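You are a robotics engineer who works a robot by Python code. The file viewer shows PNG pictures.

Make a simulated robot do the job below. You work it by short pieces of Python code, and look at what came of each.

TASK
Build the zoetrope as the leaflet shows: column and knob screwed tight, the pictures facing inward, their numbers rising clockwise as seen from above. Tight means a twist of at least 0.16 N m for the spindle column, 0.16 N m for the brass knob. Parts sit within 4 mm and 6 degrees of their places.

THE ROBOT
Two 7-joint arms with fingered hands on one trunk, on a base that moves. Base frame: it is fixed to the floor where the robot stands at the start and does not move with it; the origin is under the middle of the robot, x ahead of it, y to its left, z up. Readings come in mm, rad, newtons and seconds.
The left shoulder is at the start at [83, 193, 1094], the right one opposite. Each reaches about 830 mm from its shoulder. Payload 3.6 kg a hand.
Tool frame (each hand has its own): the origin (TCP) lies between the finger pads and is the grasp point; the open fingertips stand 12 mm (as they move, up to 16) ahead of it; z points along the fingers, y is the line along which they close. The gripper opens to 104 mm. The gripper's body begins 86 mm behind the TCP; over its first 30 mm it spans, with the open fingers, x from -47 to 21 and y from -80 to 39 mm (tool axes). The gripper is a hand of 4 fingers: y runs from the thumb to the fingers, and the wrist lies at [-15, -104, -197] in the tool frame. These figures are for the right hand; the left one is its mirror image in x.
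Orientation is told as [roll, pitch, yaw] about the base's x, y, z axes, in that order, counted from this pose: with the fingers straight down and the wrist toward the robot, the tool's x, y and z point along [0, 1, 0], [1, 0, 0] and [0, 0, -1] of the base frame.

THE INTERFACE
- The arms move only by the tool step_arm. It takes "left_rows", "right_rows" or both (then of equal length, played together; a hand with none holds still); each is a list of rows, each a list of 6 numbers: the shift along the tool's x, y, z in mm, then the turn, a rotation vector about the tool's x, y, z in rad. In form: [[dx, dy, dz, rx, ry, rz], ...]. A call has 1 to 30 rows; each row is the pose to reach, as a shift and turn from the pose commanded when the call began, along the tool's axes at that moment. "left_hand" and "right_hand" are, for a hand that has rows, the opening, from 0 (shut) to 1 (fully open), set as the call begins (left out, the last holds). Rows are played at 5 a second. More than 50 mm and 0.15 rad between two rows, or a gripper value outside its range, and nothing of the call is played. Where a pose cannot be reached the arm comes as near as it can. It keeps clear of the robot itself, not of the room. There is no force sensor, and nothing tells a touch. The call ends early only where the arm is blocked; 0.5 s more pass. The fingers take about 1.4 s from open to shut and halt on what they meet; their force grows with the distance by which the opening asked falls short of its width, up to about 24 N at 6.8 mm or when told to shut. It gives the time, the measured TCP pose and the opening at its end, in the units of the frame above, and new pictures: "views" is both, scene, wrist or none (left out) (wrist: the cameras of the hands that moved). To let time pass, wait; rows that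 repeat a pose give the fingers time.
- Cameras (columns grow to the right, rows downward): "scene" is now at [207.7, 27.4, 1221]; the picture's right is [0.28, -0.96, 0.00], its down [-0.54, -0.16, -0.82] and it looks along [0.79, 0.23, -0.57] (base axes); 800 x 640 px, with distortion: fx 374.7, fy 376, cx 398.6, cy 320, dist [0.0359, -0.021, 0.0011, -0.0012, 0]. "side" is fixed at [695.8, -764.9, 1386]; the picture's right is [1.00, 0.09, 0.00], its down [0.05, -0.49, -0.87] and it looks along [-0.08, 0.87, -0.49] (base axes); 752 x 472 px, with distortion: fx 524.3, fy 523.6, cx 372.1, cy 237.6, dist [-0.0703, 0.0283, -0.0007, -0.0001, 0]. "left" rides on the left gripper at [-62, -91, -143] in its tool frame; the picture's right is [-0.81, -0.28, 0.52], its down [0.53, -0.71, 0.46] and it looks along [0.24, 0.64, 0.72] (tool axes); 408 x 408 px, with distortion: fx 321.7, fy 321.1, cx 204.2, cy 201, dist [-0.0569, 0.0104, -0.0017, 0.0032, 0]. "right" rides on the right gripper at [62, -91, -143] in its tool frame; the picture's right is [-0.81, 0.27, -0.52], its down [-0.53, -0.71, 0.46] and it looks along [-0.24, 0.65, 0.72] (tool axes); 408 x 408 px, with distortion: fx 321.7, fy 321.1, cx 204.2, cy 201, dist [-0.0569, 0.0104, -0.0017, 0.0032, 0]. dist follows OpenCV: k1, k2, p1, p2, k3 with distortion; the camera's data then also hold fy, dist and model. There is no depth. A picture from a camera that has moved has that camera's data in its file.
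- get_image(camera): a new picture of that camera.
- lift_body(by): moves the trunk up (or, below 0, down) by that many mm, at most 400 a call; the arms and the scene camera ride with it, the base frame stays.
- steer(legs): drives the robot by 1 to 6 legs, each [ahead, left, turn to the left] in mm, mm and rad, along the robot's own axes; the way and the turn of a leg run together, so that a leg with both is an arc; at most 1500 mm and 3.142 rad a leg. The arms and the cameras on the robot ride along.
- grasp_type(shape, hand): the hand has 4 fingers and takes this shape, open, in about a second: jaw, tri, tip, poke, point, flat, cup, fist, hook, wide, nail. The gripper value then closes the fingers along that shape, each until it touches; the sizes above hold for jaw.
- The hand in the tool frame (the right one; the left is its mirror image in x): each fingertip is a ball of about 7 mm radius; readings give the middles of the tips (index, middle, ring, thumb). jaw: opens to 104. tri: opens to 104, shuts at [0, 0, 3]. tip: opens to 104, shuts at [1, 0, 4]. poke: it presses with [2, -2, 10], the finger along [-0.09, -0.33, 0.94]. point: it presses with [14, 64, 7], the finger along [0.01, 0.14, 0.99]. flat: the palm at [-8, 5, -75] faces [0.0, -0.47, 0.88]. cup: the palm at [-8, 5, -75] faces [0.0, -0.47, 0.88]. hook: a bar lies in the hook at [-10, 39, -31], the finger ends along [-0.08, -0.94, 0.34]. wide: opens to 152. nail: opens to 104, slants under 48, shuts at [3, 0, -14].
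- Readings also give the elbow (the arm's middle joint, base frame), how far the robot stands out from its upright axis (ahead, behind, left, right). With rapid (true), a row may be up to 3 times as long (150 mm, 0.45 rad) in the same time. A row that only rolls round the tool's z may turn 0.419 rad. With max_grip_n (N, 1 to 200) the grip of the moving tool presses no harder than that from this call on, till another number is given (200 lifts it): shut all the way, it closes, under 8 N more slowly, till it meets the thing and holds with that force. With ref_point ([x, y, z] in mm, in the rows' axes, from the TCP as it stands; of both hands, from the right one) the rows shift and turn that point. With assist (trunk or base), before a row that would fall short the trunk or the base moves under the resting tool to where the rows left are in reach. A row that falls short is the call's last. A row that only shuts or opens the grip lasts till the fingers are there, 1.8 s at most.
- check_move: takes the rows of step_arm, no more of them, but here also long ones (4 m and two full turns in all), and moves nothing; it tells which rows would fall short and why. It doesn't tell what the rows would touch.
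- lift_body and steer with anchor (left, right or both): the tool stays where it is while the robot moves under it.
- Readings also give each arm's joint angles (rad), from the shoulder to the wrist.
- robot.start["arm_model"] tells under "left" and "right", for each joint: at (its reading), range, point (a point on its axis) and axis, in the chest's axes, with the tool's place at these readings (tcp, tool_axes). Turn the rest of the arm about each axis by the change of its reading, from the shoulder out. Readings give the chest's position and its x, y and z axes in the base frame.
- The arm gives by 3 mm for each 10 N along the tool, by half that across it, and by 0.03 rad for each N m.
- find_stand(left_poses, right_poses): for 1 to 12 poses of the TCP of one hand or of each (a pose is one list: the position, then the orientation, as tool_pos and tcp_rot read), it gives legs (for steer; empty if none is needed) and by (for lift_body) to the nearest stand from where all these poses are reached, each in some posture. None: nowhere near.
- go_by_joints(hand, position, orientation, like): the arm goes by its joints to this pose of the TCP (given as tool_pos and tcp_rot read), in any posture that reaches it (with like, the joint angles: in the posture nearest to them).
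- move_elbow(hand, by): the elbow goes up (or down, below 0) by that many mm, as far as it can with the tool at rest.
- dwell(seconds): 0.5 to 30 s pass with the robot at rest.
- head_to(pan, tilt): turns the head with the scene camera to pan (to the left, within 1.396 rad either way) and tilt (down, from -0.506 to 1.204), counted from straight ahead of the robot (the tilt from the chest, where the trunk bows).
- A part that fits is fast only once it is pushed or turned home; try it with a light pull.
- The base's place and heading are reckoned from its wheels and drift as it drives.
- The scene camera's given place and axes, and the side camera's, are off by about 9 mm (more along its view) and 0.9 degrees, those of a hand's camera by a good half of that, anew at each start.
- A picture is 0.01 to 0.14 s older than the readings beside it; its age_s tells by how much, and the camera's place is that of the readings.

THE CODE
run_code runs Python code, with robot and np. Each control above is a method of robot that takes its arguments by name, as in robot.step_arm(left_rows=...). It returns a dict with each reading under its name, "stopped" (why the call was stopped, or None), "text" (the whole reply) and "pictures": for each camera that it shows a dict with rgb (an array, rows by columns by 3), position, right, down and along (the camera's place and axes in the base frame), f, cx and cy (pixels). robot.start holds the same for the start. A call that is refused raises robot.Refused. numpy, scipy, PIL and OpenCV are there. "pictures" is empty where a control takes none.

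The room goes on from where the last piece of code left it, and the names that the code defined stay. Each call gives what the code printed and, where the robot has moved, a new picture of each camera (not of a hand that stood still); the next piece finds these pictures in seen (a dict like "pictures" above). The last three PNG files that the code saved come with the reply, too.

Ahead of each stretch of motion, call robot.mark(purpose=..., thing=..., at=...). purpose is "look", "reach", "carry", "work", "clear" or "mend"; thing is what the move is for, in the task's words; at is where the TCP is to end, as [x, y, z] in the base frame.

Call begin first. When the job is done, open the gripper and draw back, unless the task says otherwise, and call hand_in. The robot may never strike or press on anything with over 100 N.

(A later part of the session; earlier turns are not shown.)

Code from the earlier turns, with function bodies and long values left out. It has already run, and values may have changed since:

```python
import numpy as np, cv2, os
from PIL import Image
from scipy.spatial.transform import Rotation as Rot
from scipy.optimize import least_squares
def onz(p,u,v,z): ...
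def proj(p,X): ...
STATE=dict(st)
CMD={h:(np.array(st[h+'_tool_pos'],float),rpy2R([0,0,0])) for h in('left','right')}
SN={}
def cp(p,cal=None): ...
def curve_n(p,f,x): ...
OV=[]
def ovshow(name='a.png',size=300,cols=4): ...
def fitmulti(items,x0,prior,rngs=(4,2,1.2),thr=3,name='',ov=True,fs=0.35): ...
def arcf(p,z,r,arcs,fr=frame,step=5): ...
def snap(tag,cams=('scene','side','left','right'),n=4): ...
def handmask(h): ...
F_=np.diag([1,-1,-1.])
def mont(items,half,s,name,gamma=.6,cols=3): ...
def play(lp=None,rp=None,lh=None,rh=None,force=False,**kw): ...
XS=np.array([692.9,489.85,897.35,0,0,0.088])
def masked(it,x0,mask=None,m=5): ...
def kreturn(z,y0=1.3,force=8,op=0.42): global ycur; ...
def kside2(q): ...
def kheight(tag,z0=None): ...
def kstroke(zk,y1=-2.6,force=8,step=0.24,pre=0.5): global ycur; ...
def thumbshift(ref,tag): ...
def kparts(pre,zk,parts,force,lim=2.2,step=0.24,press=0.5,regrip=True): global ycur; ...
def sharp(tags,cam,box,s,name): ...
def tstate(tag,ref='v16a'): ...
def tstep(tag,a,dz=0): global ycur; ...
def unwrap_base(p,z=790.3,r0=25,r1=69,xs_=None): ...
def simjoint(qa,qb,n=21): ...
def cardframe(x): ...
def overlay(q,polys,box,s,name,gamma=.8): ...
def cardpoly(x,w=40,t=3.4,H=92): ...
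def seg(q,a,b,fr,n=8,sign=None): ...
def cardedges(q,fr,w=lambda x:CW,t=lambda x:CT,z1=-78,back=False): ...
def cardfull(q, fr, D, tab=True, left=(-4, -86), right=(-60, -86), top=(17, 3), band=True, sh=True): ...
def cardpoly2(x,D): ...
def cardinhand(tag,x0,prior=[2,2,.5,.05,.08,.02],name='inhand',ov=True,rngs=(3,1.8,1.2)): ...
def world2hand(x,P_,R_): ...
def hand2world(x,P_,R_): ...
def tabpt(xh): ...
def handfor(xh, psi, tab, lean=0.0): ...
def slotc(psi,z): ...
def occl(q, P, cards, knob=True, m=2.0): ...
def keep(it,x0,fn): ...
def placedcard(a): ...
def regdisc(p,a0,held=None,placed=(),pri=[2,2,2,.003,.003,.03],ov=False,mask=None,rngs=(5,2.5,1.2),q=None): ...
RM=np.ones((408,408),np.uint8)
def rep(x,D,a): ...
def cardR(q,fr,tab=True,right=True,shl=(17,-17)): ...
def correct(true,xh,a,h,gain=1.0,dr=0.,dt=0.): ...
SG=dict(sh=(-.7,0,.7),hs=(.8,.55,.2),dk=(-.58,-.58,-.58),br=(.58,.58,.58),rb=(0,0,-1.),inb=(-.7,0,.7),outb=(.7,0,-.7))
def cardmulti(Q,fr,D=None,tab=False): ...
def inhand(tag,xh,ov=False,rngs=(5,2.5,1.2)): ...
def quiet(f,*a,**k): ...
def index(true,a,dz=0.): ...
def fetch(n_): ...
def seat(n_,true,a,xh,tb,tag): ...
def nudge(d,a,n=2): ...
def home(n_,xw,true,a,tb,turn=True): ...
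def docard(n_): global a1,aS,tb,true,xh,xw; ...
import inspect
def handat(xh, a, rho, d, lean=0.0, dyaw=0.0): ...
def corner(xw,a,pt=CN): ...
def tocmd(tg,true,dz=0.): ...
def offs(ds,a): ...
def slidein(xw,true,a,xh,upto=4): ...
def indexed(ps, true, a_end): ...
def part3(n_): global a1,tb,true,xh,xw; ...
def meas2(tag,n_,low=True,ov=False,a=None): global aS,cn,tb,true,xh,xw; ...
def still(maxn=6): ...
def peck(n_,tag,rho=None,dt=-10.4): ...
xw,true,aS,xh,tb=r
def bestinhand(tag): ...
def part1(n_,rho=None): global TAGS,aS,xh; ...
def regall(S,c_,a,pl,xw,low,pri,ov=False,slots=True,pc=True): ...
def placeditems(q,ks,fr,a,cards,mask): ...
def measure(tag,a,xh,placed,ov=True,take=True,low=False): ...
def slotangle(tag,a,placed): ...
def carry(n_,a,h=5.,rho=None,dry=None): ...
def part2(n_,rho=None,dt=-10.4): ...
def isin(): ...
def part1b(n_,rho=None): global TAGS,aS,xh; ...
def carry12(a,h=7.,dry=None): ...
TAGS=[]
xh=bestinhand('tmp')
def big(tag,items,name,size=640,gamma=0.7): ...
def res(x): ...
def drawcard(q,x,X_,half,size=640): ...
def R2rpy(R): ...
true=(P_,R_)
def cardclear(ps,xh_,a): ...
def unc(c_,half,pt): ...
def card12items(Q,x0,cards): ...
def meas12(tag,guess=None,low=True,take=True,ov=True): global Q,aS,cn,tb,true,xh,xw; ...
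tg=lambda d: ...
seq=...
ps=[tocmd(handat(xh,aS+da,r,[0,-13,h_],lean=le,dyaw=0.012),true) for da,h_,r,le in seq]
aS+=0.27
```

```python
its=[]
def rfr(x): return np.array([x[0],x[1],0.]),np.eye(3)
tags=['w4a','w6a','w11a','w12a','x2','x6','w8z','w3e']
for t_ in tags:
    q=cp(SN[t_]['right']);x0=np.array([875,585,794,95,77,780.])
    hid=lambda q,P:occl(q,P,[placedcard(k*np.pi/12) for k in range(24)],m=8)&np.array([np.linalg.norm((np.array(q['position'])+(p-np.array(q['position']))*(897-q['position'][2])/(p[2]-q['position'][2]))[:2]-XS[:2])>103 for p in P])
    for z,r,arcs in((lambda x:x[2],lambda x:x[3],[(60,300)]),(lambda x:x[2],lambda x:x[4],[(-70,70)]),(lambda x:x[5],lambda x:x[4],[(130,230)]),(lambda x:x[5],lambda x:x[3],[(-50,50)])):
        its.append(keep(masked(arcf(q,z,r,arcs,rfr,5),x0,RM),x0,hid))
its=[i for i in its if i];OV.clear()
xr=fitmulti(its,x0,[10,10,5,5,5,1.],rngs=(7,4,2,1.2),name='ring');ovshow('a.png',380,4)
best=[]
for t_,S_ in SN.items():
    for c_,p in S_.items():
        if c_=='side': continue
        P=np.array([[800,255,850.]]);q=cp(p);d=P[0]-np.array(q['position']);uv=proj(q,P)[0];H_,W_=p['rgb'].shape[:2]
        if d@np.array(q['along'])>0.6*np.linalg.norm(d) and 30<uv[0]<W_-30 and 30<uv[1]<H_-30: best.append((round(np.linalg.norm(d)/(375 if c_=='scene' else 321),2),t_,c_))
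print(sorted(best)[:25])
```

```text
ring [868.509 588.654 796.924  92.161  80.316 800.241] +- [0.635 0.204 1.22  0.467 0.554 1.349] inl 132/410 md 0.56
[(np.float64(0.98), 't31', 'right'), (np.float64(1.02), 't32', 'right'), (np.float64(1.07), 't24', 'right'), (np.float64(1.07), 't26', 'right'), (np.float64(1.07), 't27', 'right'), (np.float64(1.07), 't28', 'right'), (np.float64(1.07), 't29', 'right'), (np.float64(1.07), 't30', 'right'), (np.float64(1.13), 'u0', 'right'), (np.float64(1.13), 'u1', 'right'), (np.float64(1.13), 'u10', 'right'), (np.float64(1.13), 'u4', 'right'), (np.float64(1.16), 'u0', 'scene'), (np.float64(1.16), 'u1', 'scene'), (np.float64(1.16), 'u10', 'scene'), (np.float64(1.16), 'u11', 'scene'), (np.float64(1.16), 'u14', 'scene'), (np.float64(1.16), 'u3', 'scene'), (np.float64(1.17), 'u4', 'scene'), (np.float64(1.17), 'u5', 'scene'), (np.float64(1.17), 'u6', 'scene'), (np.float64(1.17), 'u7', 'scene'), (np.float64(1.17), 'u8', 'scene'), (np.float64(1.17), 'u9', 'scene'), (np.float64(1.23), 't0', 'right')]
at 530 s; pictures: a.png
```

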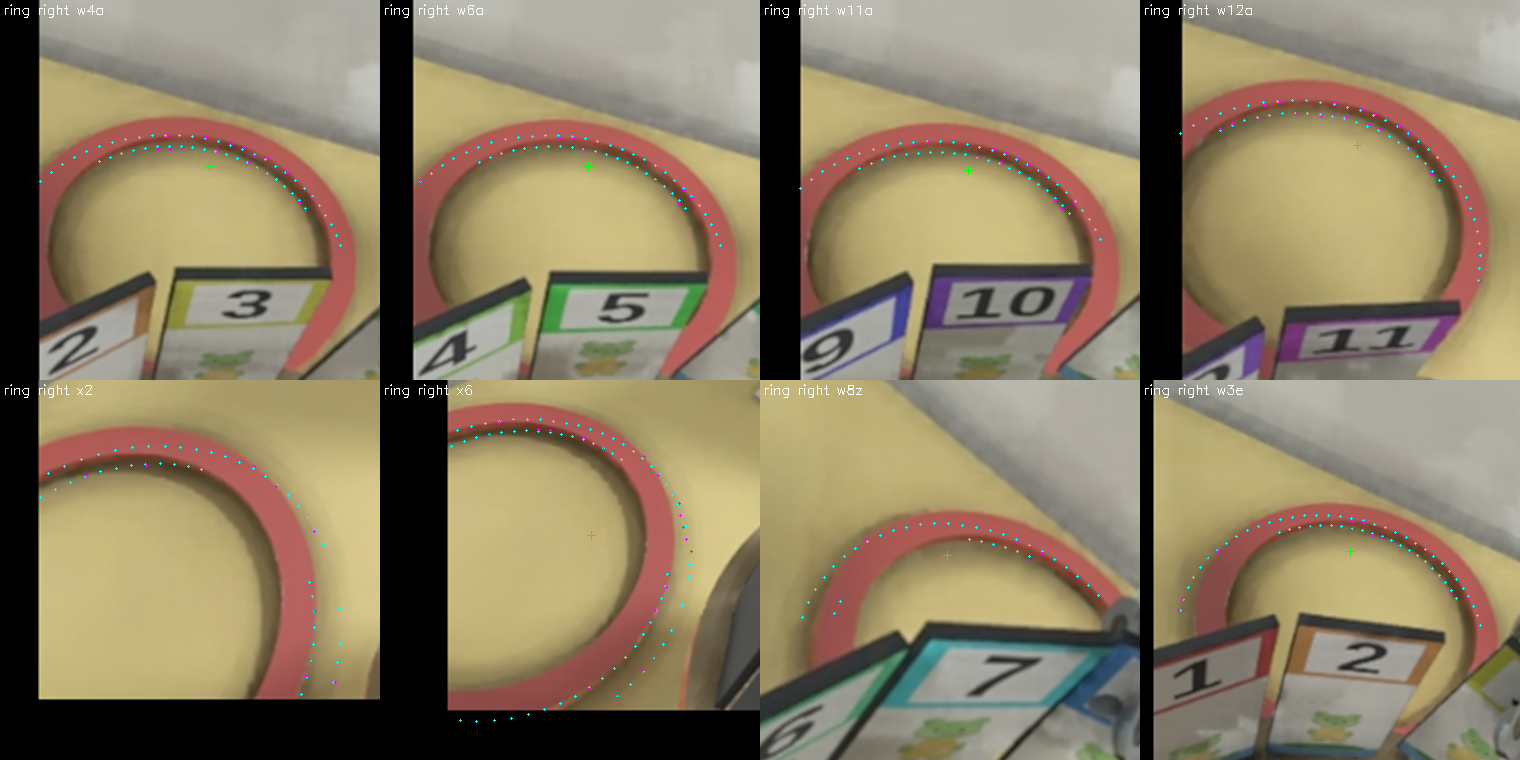

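```python
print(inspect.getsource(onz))
def redmask(p):
    im=p['rgb'].astype(float);return (im[...,0]>1.45*im[...,1])&(im[...,0]>110)&(im[...,2]<1.15*im[...,1])
for t_ in('w12a','x2','x6','w6a','w8z'):
    q=cp(SN[t_]['right']);m=redmask(q)&(RM>0);v,u=np.nonzero(m);P=np.array([onz(q,(a,b),794) for a,b in zip(u[::3],v[::3])]);k=np.linalg.norm(P[:,:2]-[880,590],axis=1)<125;P=P[k]
    s=least_squares(lambda x:np.linalg.norm(P[:,:2]-x[:2],axis=1)-x[2],[875,585,86],loss='soft_l1',f_scale=8);r_=np.linalg.norm(P[:,:2]-s.x[:2],axis=1);print(t_,len(P),s.x.round(1),np.percentile(r_,[2,25,75,98]).round(1))
mont([(t_,c_,np.array([812,245,850.])) for t_,c_ in(('t31','right'),('t26','right'),('u0','right'),('u0','scene'),('u10','scene'),('u4','scene'))],60,4,'b.png',gamma=.8)
```

```text
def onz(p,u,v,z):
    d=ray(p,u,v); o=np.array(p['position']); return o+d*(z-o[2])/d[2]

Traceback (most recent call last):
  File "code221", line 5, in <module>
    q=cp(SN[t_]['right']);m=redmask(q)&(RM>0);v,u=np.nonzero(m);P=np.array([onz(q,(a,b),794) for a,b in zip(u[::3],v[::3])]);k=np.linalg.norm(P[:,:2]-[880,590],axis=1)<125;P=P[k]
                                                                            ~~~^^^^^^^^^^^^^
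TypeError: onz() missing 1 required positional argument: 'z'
at 530 s; pictures: none, as the robot has not moved
```

```python
for t_ in('w12a','x2','x6','w6a','w8z'):
    q=cp(SN[t_]['right']);m=redmask(q)&(RM>0);v,u=np.nonzero(m);P=np.array([onz(q,a,b,794) for a,b in zip(u[::3],v[::3])]);k=np.linalg.norm(P[:,:2]-[880,590],axis=1)<125;P=P[k]
    s=least_squares(lambda x:np.linalg.norm(P[:,:2]-x[:2],axis=1)-x[2],[875,585,86],loss='soft_l1',f_scale=8);r_=np.linalg.norm(P[:,:2]-s.x[:2],axis=1);print(t_,len(P),s.x.round(1),np.percentile(r_,[2,25,75,98]).round(1))
mont([(t_,c_,np.array([812,245,850.])) for t_,c_ in(('t31','right'),('t26','right'),('u0','right'),('u0','scene'),('u10','scene'),('u4','scene'))],60,4,'b.png',gamma=.8)
```

```text
w12a 966 [886.3 591.2  86.7] [78.  82.6 90.9 95. ]
x2 1112 [885.2 591.7  86.3] [78.2 82.1 90.4 94.2]
x6 1609 [884.2 590.5  86. ] [77.7 82.1 89.7 94.8]
w6a 1047 [884.1 589.4  86.7] [77.9 82.6 91.1 95.2]
w8z 616 [884.4 590.9  87. ] [78.1 82.7 91.4 95.6]
at 530 s; pictures: b.png
```

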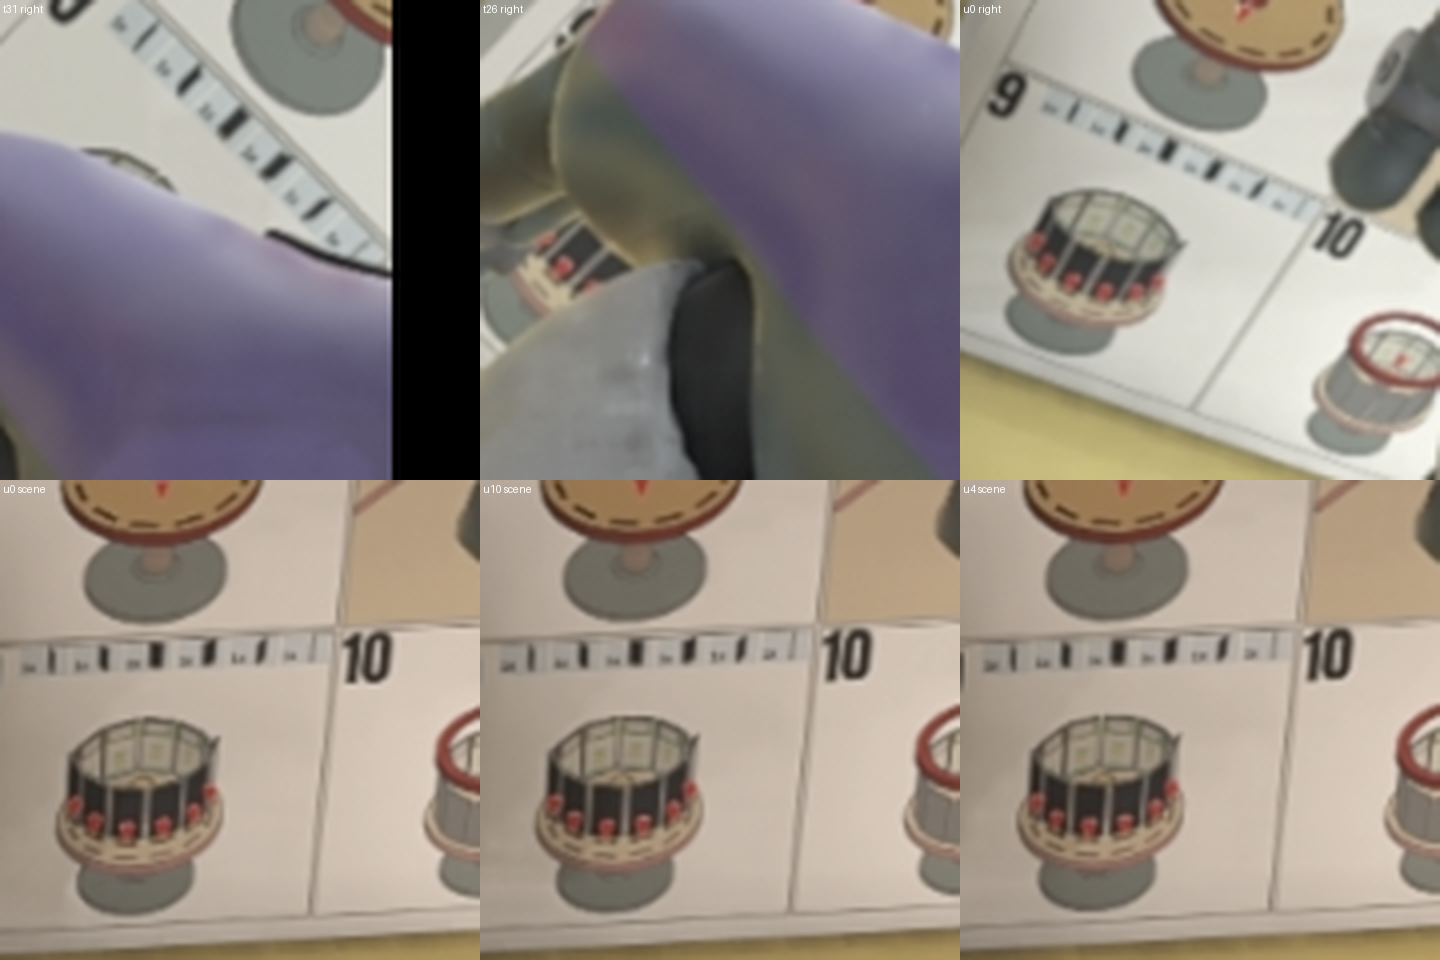

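```python
its=[];x0=np.array([885,591,794,95,78,780.])
RED=np.array([0.5,-0.85,0.1])
def ringitems(q,x0,fr,hid,mask,spec):
    out=[]
    for z,r,arcs,inside,col in spec:
        it=keep(masked(arcf(q,z,r,arcs,fr,4),x0,mask),x0,hid)
        if it is None: continue
        uv,nn=curve_n(q,it[1],x0);c,R=fr(x0);zz=z(x0) if callable(z) else z;uc=proj(q,(c+R[:,2]*zz)[None])[0]
        s=np.sign(((uc-uv)*nn).sum(1).mean())*inside   # inside=+1: the coloured side is toward the centre
        out.append(it+(tuple(s*np.array(col)),))
    return out
for t_ in tags:
    q=cp(SN[t_]['right'])
    its+=ringitems(q,x0,rfr,hid,RM,[(lambda x:x[2],lambda x:x[3],[(85,275)],1,RED),(lambda x:x[2],lambda x:x[4],[(-75,75)],-1,RED),(lambda x:x[2],lambda x:x[4],[(130,230)],-1,SG['br']),(lambda x:x[5],lambda x:x[3],[(-50,50)],1,RED)])
OV.clear();xr=fitmulti(its,x0,[10,10,5,5,5,3.],rngs=(4,2,1.2),name='ring');ovshow('a.png',380,4)
best=[];P=np.array([[838,190,835.]])
for t_,S_ in SN.items():
    for c_,p in S_.items():
        if c_=='side': continue
        q=cp(p);d=P[0]-np.array(q['position']);uv=proj(q,P)[0];H_,W_=p['rgb'].shape[:2]
        if d@np.array(q['along'])>0.6*np.linalg.norm(d) and 20<uv[0]<W_-20 and 20<uv[1]<H_-20 and (c_!='right' or RM[int(uv[1]),int(uv[0])]>0): best.append((round(np.linalg.norm(d)/(375 if c_=='scene' else 321),2),t_,c_))
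print(sorted(best)[:25])
mont([(t_,c_,P[0]) for _,t_,c_ in sorted(best)[:6]],48,5,'b.png',gamma=.8)
```

```text
ring [887.508 592.171 790.068  96.321  80.174 784.739] +- [0.323 0.119 0.596 0.258 0.218 2.047] inl 361/509 md 0.34
[(np.float64(1.07), 'w7r', 'right'), (np.float64(1.29), 'u0', 'scene'), (np.float64(1.29), 'u1', 'scene'), (np.float64(1.29), 'u10', 'scene'), (np.float64(1.29), 'u11', 'scene'), (np.float64(1.29), 'u14', 'scene'), (np.float64(1.29), 'u3', 'scene'), (np.float64(1.3), 'u4', 'scene'), (np.float64(1.3), 'u5', 'scene'), (np.float64(1.3), 'u6', 'scene'), (np.float64(1.3), 'u7', 'scene'), (np.float64(1.3), 'u8', 'scene'), (np.float64(1.3), 'u9', 'scene'), (np.float64(1.32), 't0', 'right'), (np.float64(1.37), 'u0', 'left'), (np.float64(1.45), 'v14_1', 'left'), (np.float64(1.47), 't81', 'left'), (np.float64(1.48), 'w7a', 'right'), (np.float64(1.49), 'v2', 'left'), (np.float64(1.49), 'v3', 'left'), (np.float64(1.49), 'w7i', 'right'), (np.float64(1.5), 'v1', 'left'), (np.float64(1.5), 'w5i', 'right'), (np.float64(1.51), 'u9', 'left'), (np.float64(1.51), 'w4i', 'right')]
at 530 s; pictures: a.png, b.png
```

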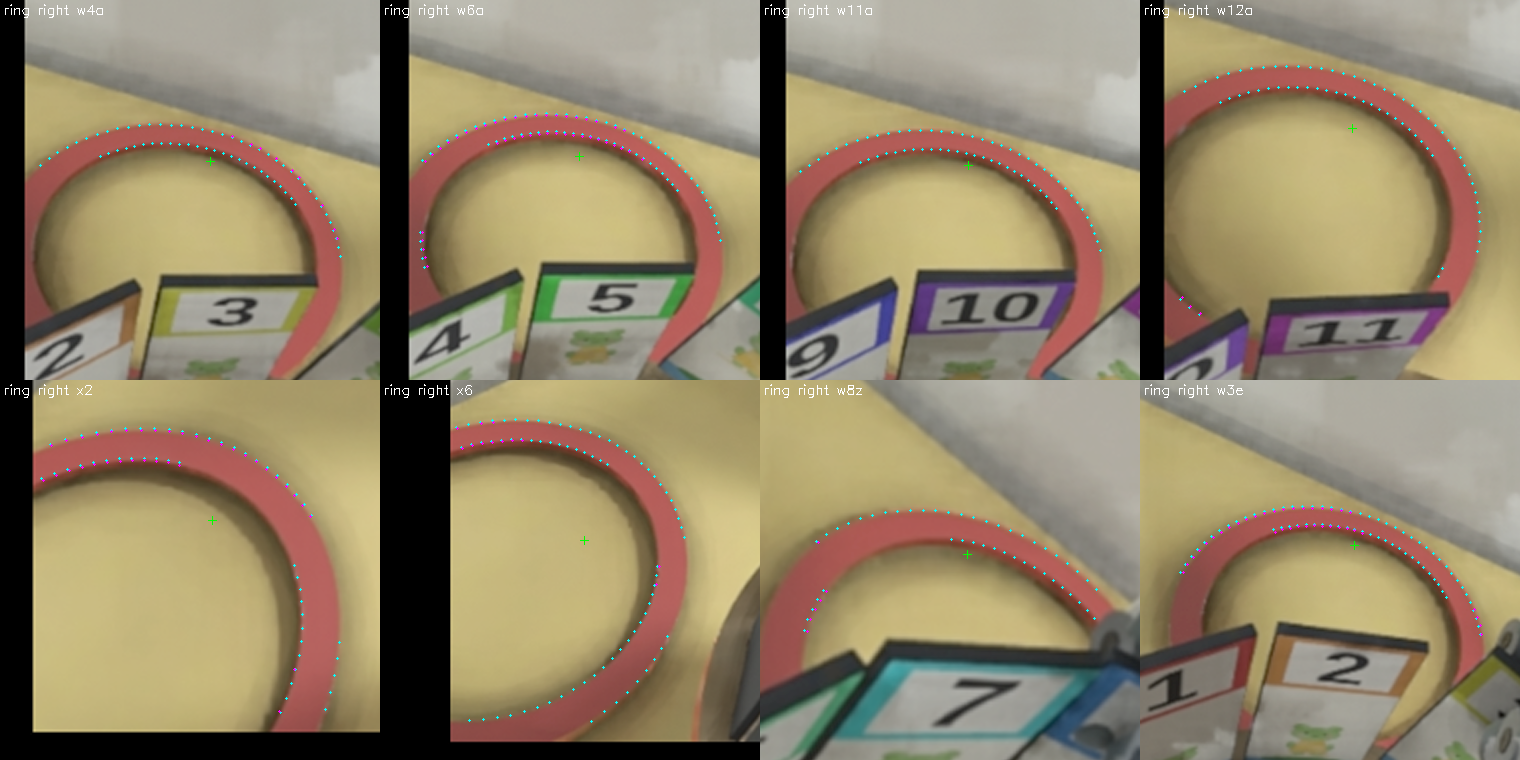

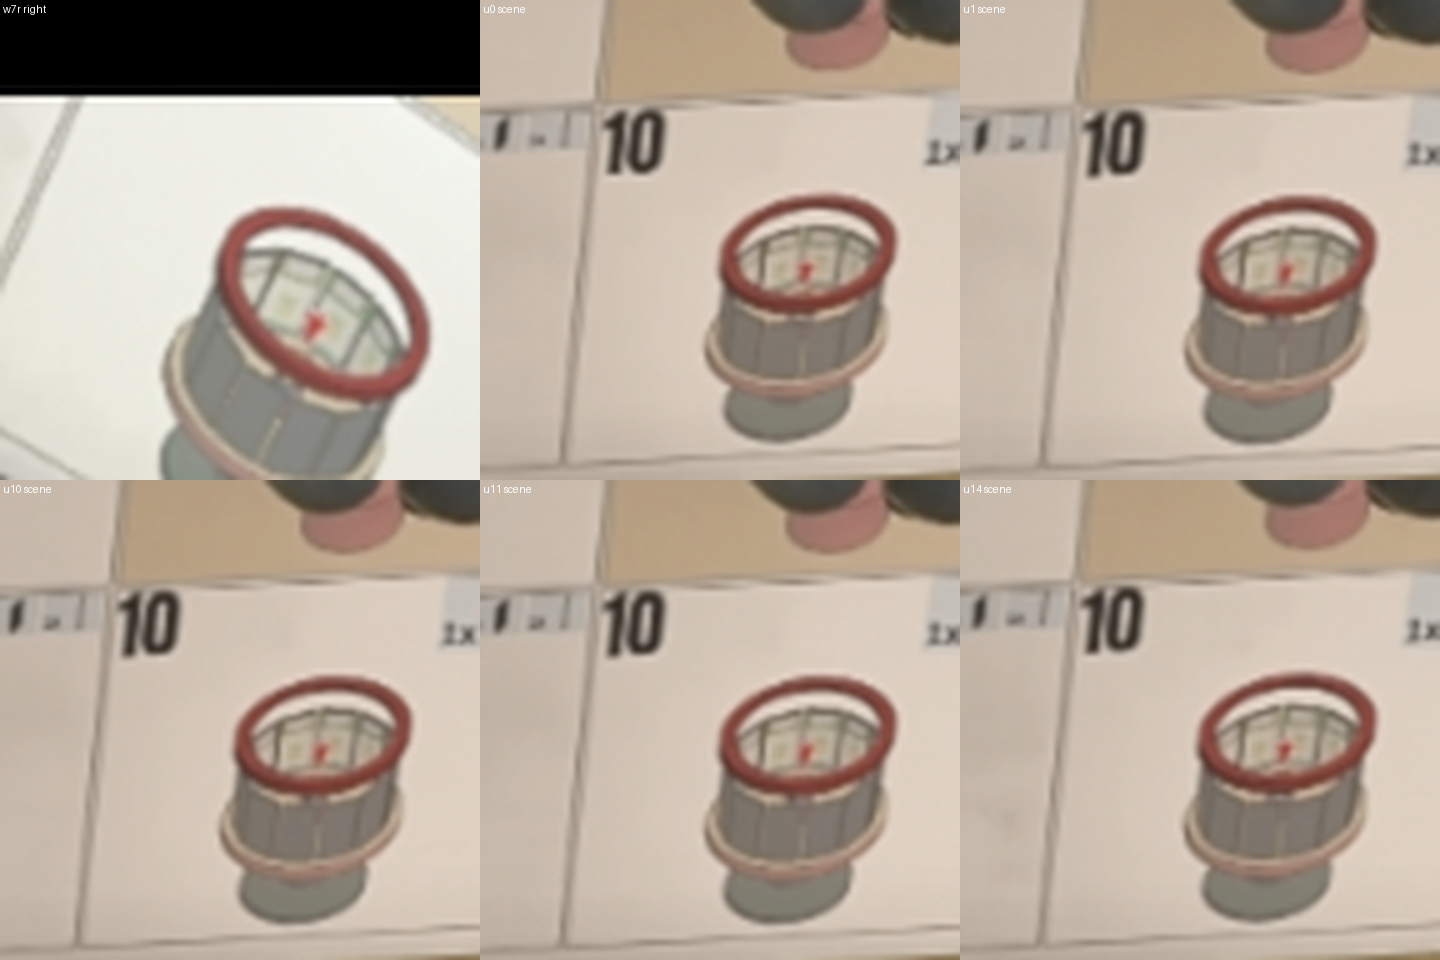

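```python
best=[];P=np.array([[885,591,790.]])
for t_,S_ in SN.items():
    for c_,p in S_.items():
        q=cp(p);d=P[0]-np.array(q['position']);uv=proj(q,P)[0];H_,W_=p['rgb'].shape[:2]
        if d@np.array(q['along'])>0.6*np.linalg.norm(d) and 20<uv[0]<W_-20 and 20<uv[1]<H_-20 and t_[0] in 'stu': best.append((round(np.linalg.norm(d)/dict(scene=375,side=524,left=321,right=321)[c_],2),round(np.degrees(np.arcsin(-d[2]/np.linalg.norm(d)))),t_,c_))
print([(float(a),b,c,d) for a,b,c,d in sorted(best)[:70]])
```

```text
[(0.89, 40, 't27', 'left'), (1.07, 53, 't31', 'left'), (1.07, 53, 't32', 'left'), (1.07, 53, 't33', 'left'), (1.08, 53, 't37', 'left'), (1.1, 36, 't10', 'left'), (1.1, 36, 't11', 'left'), (1.14, 35, 't7a1', 'left'), (1.14, 35, 't7a2', 'left'), (1.14, 35, 't8a', 'left'), (1.15, 34, 't14', 'left'), (1.15, 34, 't15a', 'left'), (1.15, 35, 't7a0', 'left'), (1.15, 36, 't5', 'left'), (1.16, 34, 't150', 'left'), (1.18, 33, 't152', 'left'), (1.18, 33, 't80', 'left'), (1.18, 34, 't151', 'left'), (1.18, 35, 't2', 'left'), (1.18, 35, 't3', 'left'), (1.19, 33, 't153', 'left'), (1.19, 33, 't16', 'left'), (1.2, 35, 't12', 'left'), (1.21, 35, 't13', 'left'), (1.22, 38, 't1', 'left'), (1.22, 57, 't46', 'left'), (1.23, 36, 't30', 'left'), (1.25, 42, 't23', 'left'), (1.25, 61, 'tmp', 'right'), (1.27, 44, 't22', 'left'), (1.3, 45, 't21', 'left'), (1.32, 39, 't45', 'right'), (1.33, 41, 't29', 'left'), (1.33, 42, 't0', 'left'), (1.34, 43, 't20', 'left'), (1.36, 41, 't44', 'right'), (1.36, 43, 't28', 'left'), (1.38, 42, 't43', 'right'), (1.39, 42, 't42', 'right'), (1.4, 43, 't38', 'right'), (1.41, 43, 't35', 'right'), (1.41, 43, 't36', 'right'), (1.41, 43, 't37', 'right'), (1.41, 43, 't39', 'right'), (1.41, 43, 't40', 'right'), (1.41, 43, 't41', 'right'), (1.42, 44, 't34', 'right'),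 (1.44, 45, 't33', 'right'), (1.45, 12, 't2', 'right'), (1.45, 12, 't20', 'right'), (1.45, 12, 't21', 'right'), (1.45, 12, 't22', 'right'), (1.45, 12, 't23', 'right'), (1.45, 12, 't3', 'right'), (1.45, 12, 't4', 'right'), (1.45, 12, 't5', 'right'), (1.45, 12, 't60', 'right'), (1.45, 12, 't61', 'right'), (1.45, 12, 't62', 'right'), (1.45, 12, 't70', 'right'), (1.45, 12, 't71', 'right'), (1.45, 12, 't72', 'right'), (1.45, 12, 't7a0', 'right'), (1.45, 12, 't7a1', 'right'), (1.45, 12, 't81', 'right'), (1.45, 12, 't82', 'right'), (1.46, 12, 't14', 'right'), (1.46, 12, 't150', 'right'), (1.46, 12, 't151', 'right'), (1.46, 12, 't152', 'right')]
at 530 s; pictures: none, as the robot has not moved
```

```python
mont([(t_,c_,P[0]) for t_,c_ in(('t27','left'),('t31','left'),('t10','left'),('t16','left'),('t3','right'),('t81','right'))],100,3,'b.png',gamma=.7)
```

```text
at 530 s; pictures: b.png
```

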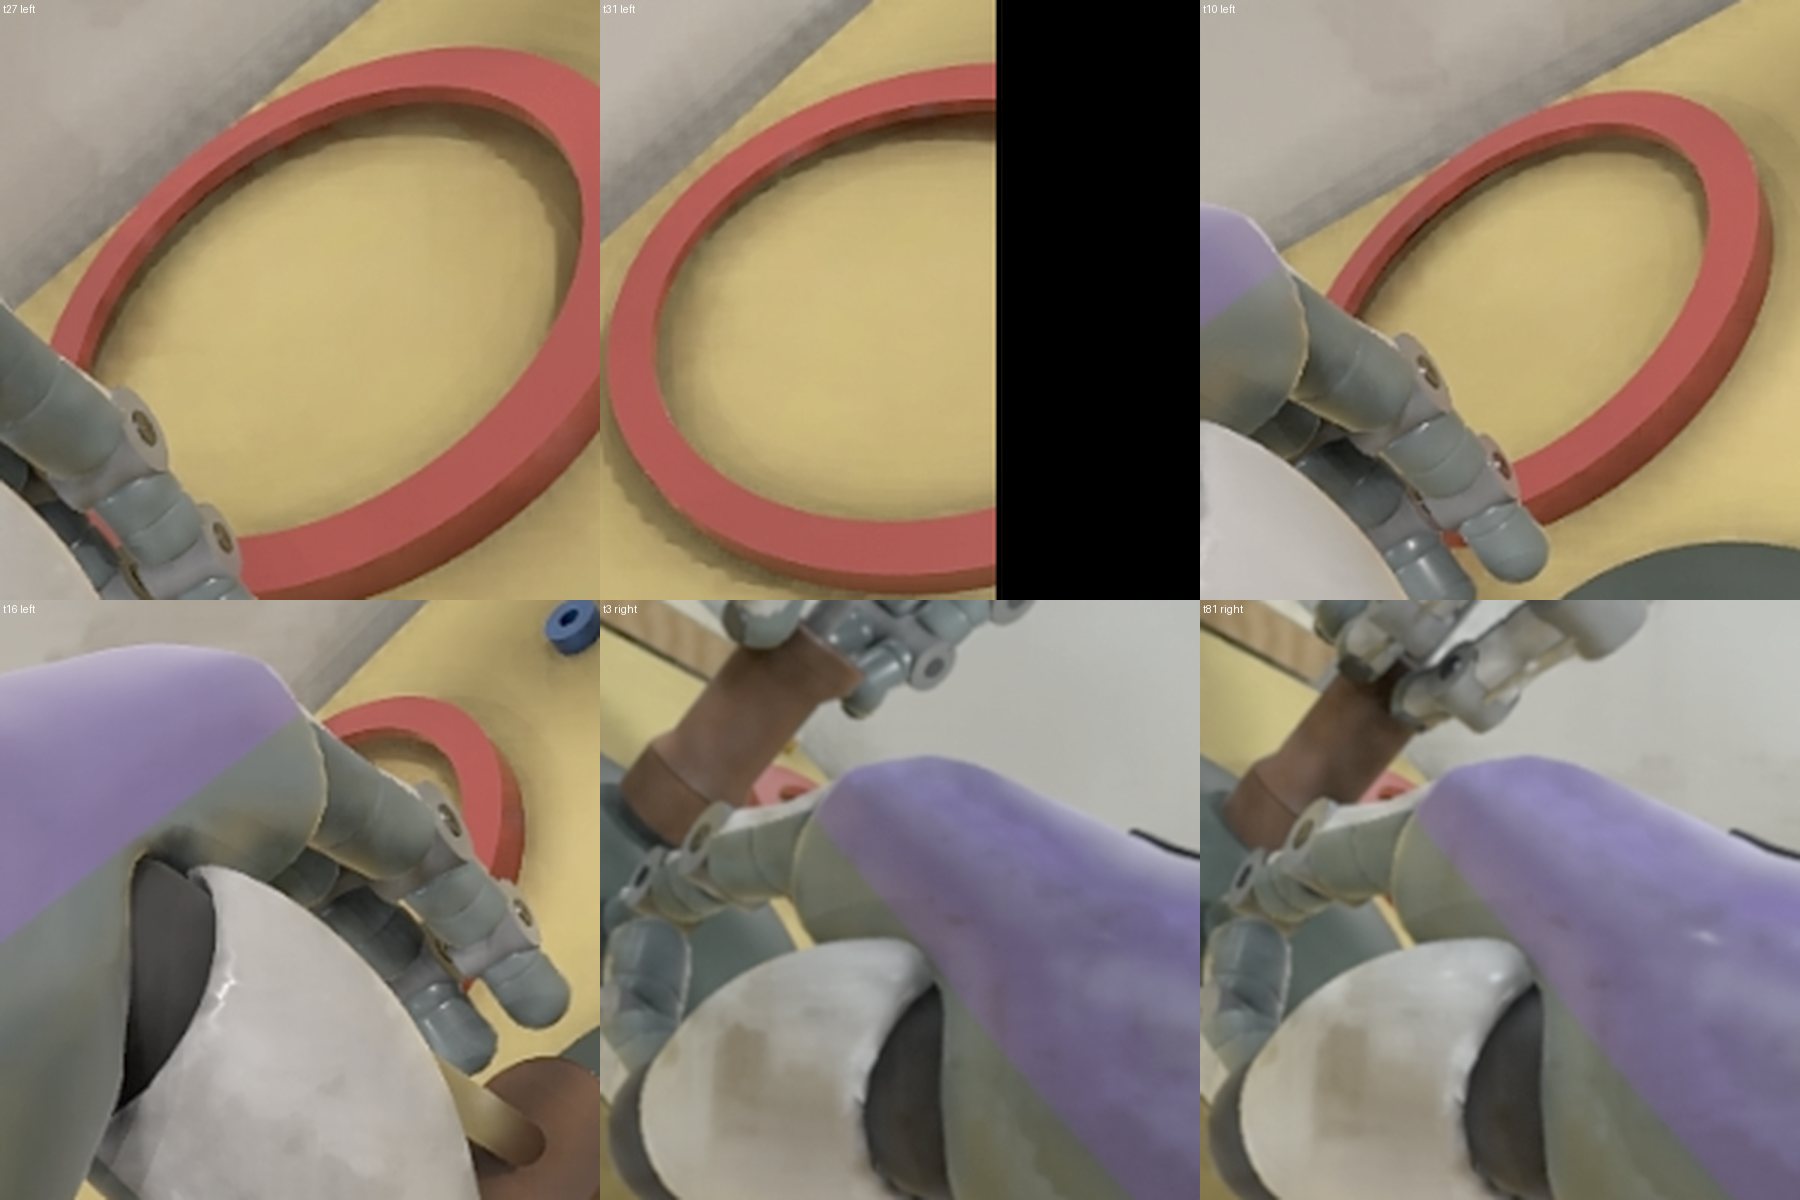

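```python
OV.clear()
for t_ in('t27','t31','t10'):
    q=cp(SN[t_]['left']);m=redmask(q);v,u=np.nonzero(m);Pp=np.array([onz(q,a,b,793) for a,b in zip(u[::5],v[::5])]);Pp=Pp[np.linalg.norm(Pp[:,:2]-[880,590],axis=1)<125]
    s=least_squares(lambda x:np.linalg.norm(Pp[:,:2]-x[:2],axis=1)-87,[875,585],loss='soft_l1',f_scale=8)
    x0=np.array([s.x[0],s.x[1],793,95,78.5,786.]);al=lambda q,P:np.ones(len(P),bool);mk=handmask('left')
    its=ringitems(q,x0,rfr,al,mk,[(lambda x:x[2],lambda x:x[3],[(85,275)],1,RED),(lambda x:x[2],lambda x:x[4],[(-75,75)],-1,RED),(lambda x:x[2],lambda x:x[4],[(130,230)],-1,SG['br']),(780.,lambda x:x[3],[(-55,55)],1,RED),(lambda x:x[2],lambda x:x[3],[(-45,45)],1,SG['br']),(lambda x:x[5],lambda x:x[4],[(140,220)],-1,(0.85,-0.5,0))])
    xr=fitmulti(its,x0,[10,10,5,5,5,3.],rngs=(4,2,1.2),name='ring')
ovshow('a.png',620,3)
p=SN['t10']['left'];im=Image.fromarray(p['rgb']);uv=proj(cp(p),np.array([[885,591,790.]]))[0];im=im.crop((int(uv[0]-70),int(uv[1]-80),int(uv[0]+50),int(uv[1]+20))).resize((1200,1000),Image.LANCZOS);Image.fromarray((255*(np.array(im)/255.)**.55).astype(np.uint8)).save('b.png')
```

```text
ring [885.597 591.355 794.772  94.522  78.544 788.919] +- [0.247 0.144 0.223 0.188 0.135 0.275] inl 143/144 md 0.09
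ring [885.22  591.278 795.066  94.65   78.666 789.28 ] +- [0.383 0.23  0.567 0.288 0.208 0.6  ] inl 112/115 md 0.08
ring [886.45  591.256 794.739  95.073  79.005 789.103] +- [0.245 0.293 0.248 0.237 0.178 0.326] inl 123/124 md 0.02
at 530 s; pictures: a.png, b.png
```

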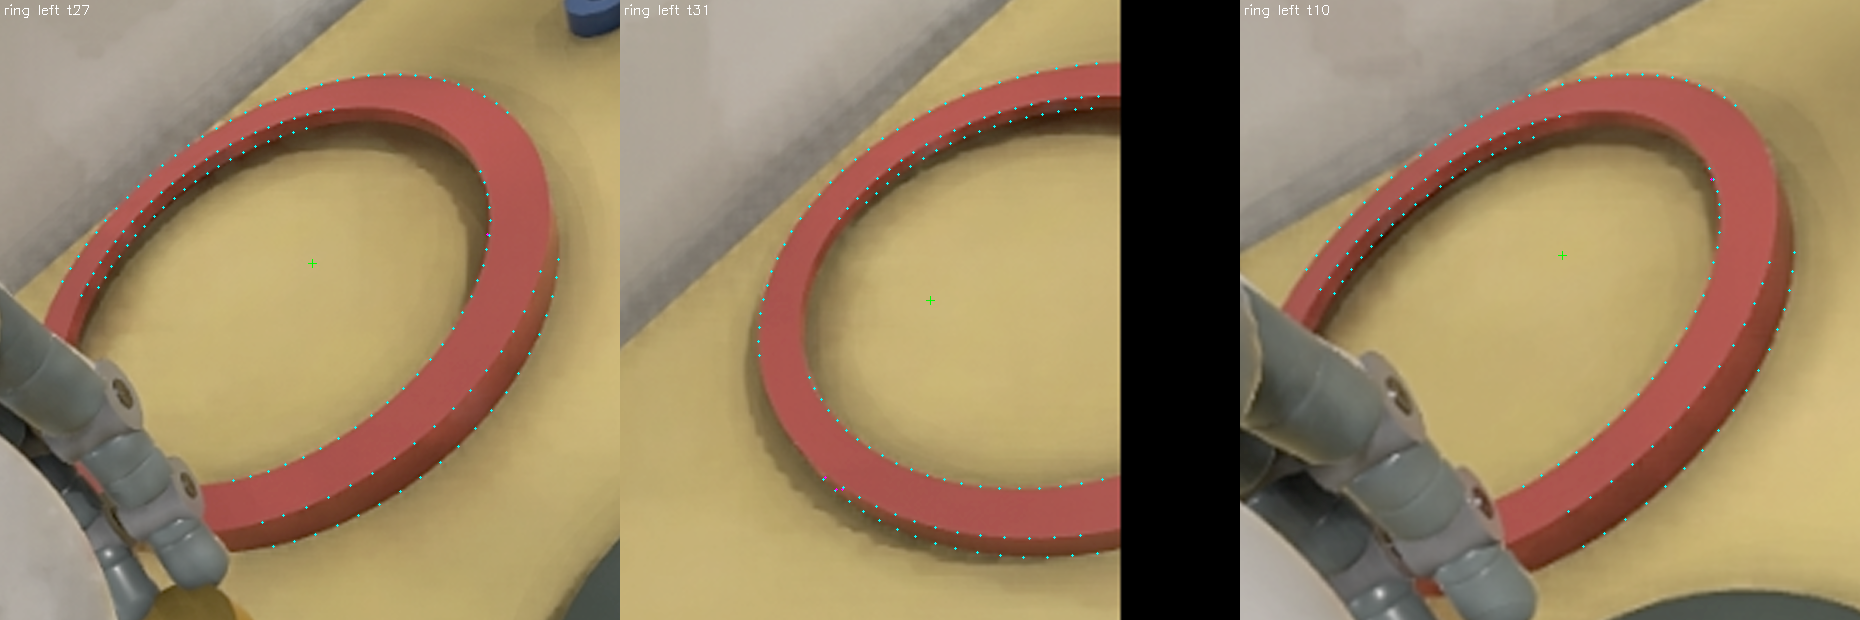

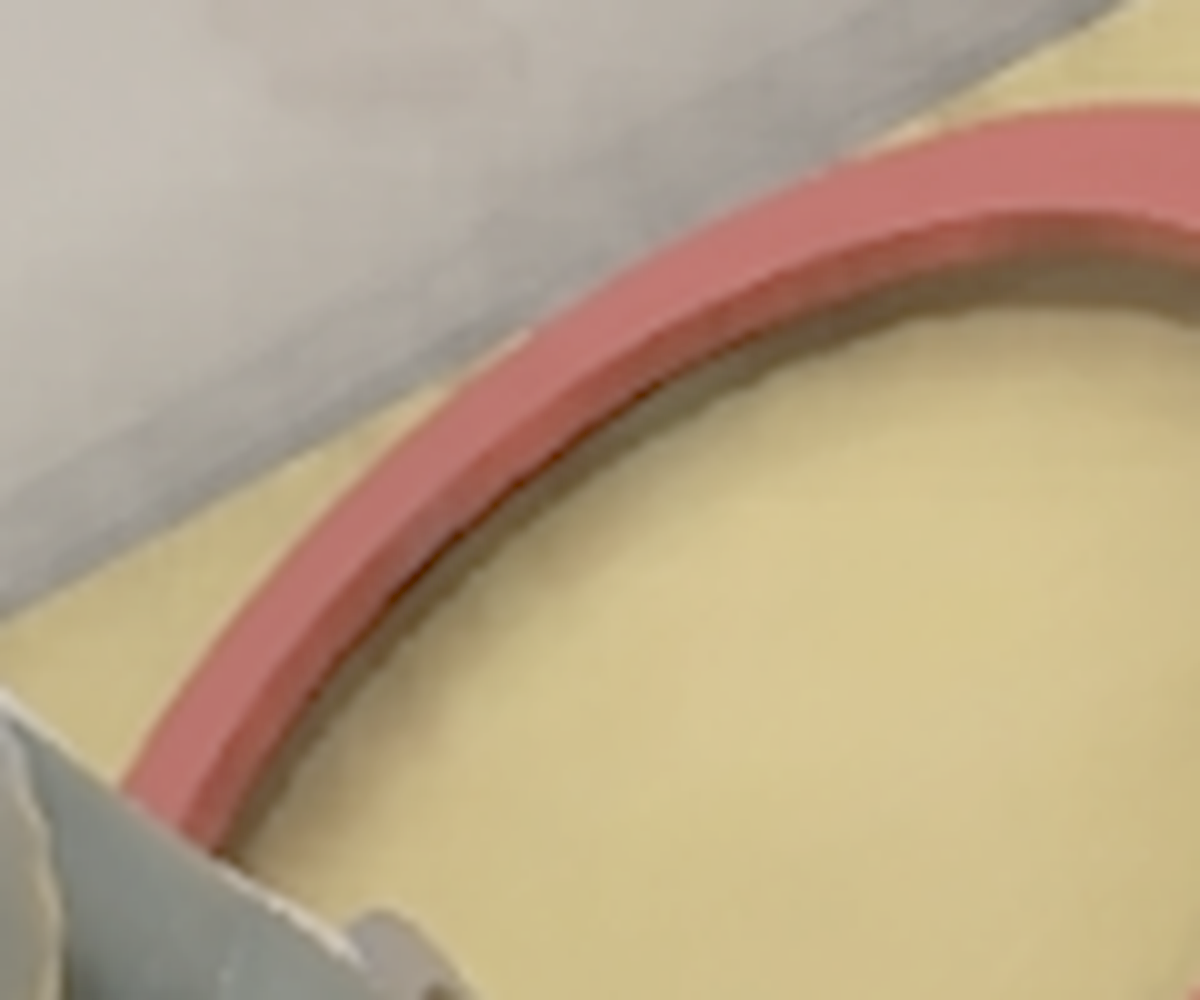

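```python
print(SN['w10r']['right']['st']['right_fingertips'],STATE['left_fingertips'],STATE['left_width'])
xA=xh.copy();xB=np.array([-0.4,-0.2,17.5,-1.575,0.11,0.0]);xwA=xw.copy();xwB=placedcard(aS)+np.array([0,0,0.45,0,0,0]);offA=CMD['right'][0]-true[0];RoA=CMD['right'][1]@true[1].T
def untw(f_):
    xh_=xA+(xB-xA)*f_;g=min(1,f_*2.5);xw_=xwA+(xwB-xwA)*g;c,R=cardframe(xh_);cw,Rw=cardframe(xw_);RF=Rw@R.T
    return (cw-RF@c+offA*(1-g)+np.array([0.7,0,-0.8])*g,Rot.from_rotvec(Rot.from_matrix(RoA).as_rotvec()*(1-g)).as_matrix()@RF@F_)
print(np.round(untw(0)[0]-CMD['right'][0],2))
ps=[untw(f_) for f_ in(0.06,0.17,0.28,0.39,0.5,0.58)];print(np.round([p for p,R in ps],1),[R2rpy(R).round(2) for p,R in ps])
robot.mark(purpose='clear',thing='card 12',at=[float(x) for x in ps[-1][0]])
play(rp=ps,max_grip_n=4);print(STATE['right_fingertips']);still();snap('x7')
big('x7',[('scene',slotc(aS,960),56),('side',slotc(aS,960),40),('left',slotc(aS,960),80),('right',slotc(aS,960),80)],'a.png',size=520)
```

```text
[[9.2, 21.7, 3.9], [-7.6, 21.9, 3.8], [-25.9, -7.0, -56.2], [-0.3, -22.8, 3.4]] [[-9.3, 32.1, 4.5], [7.5, 30.0, 4.4], [25.4, -7.0, -56.4], [0.6, -31.8, 3.9]] 47.5
[0. 0. 0.]
[[777.7 526.  967.8]
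 [776.8 523.9 967.3]
 [776.2 521.6 966.9]
 [775.9 519.4 966.7]
 [775.3 517.9 966.8]
 [775.1 516.9 967. ]] [array([ 0.26, -0.2 , -0.82]), array([ 0.21, -0.2 , -0.7 ]), array([ 0.17, -0.2 , -0.57]), array([ 0.13, -0.19, -0.45]), array([ 0.1 , -0.18, -0.32]), array([ 0.07, -0.18, -0.22])]
right pos [773.5 516.9 967.6] rpy [ 0.075 -0.175 -0.219] err [-1.6 -0.   0.6] [0.002 0.001 0.004] w 0.0 q [ 2.27 -0.01 -1.63  1.31  0.9  -1.7   1.82]
[[9.3, 1.2, 4.2], [-8.6, 4.6, 5.4], [-25.0, -4.8, -64.4], [-7.0, -5.9, 1.6]]
scene (438, 164, 550, 276) 4.642857142857143
side (410, 91, 490, 171) 6.5
left (116, 7, 276, 167) 3.25
right (122, 195, 282, 355) 3.25
at 532 s; pictures: scene, right, side, a.png
```

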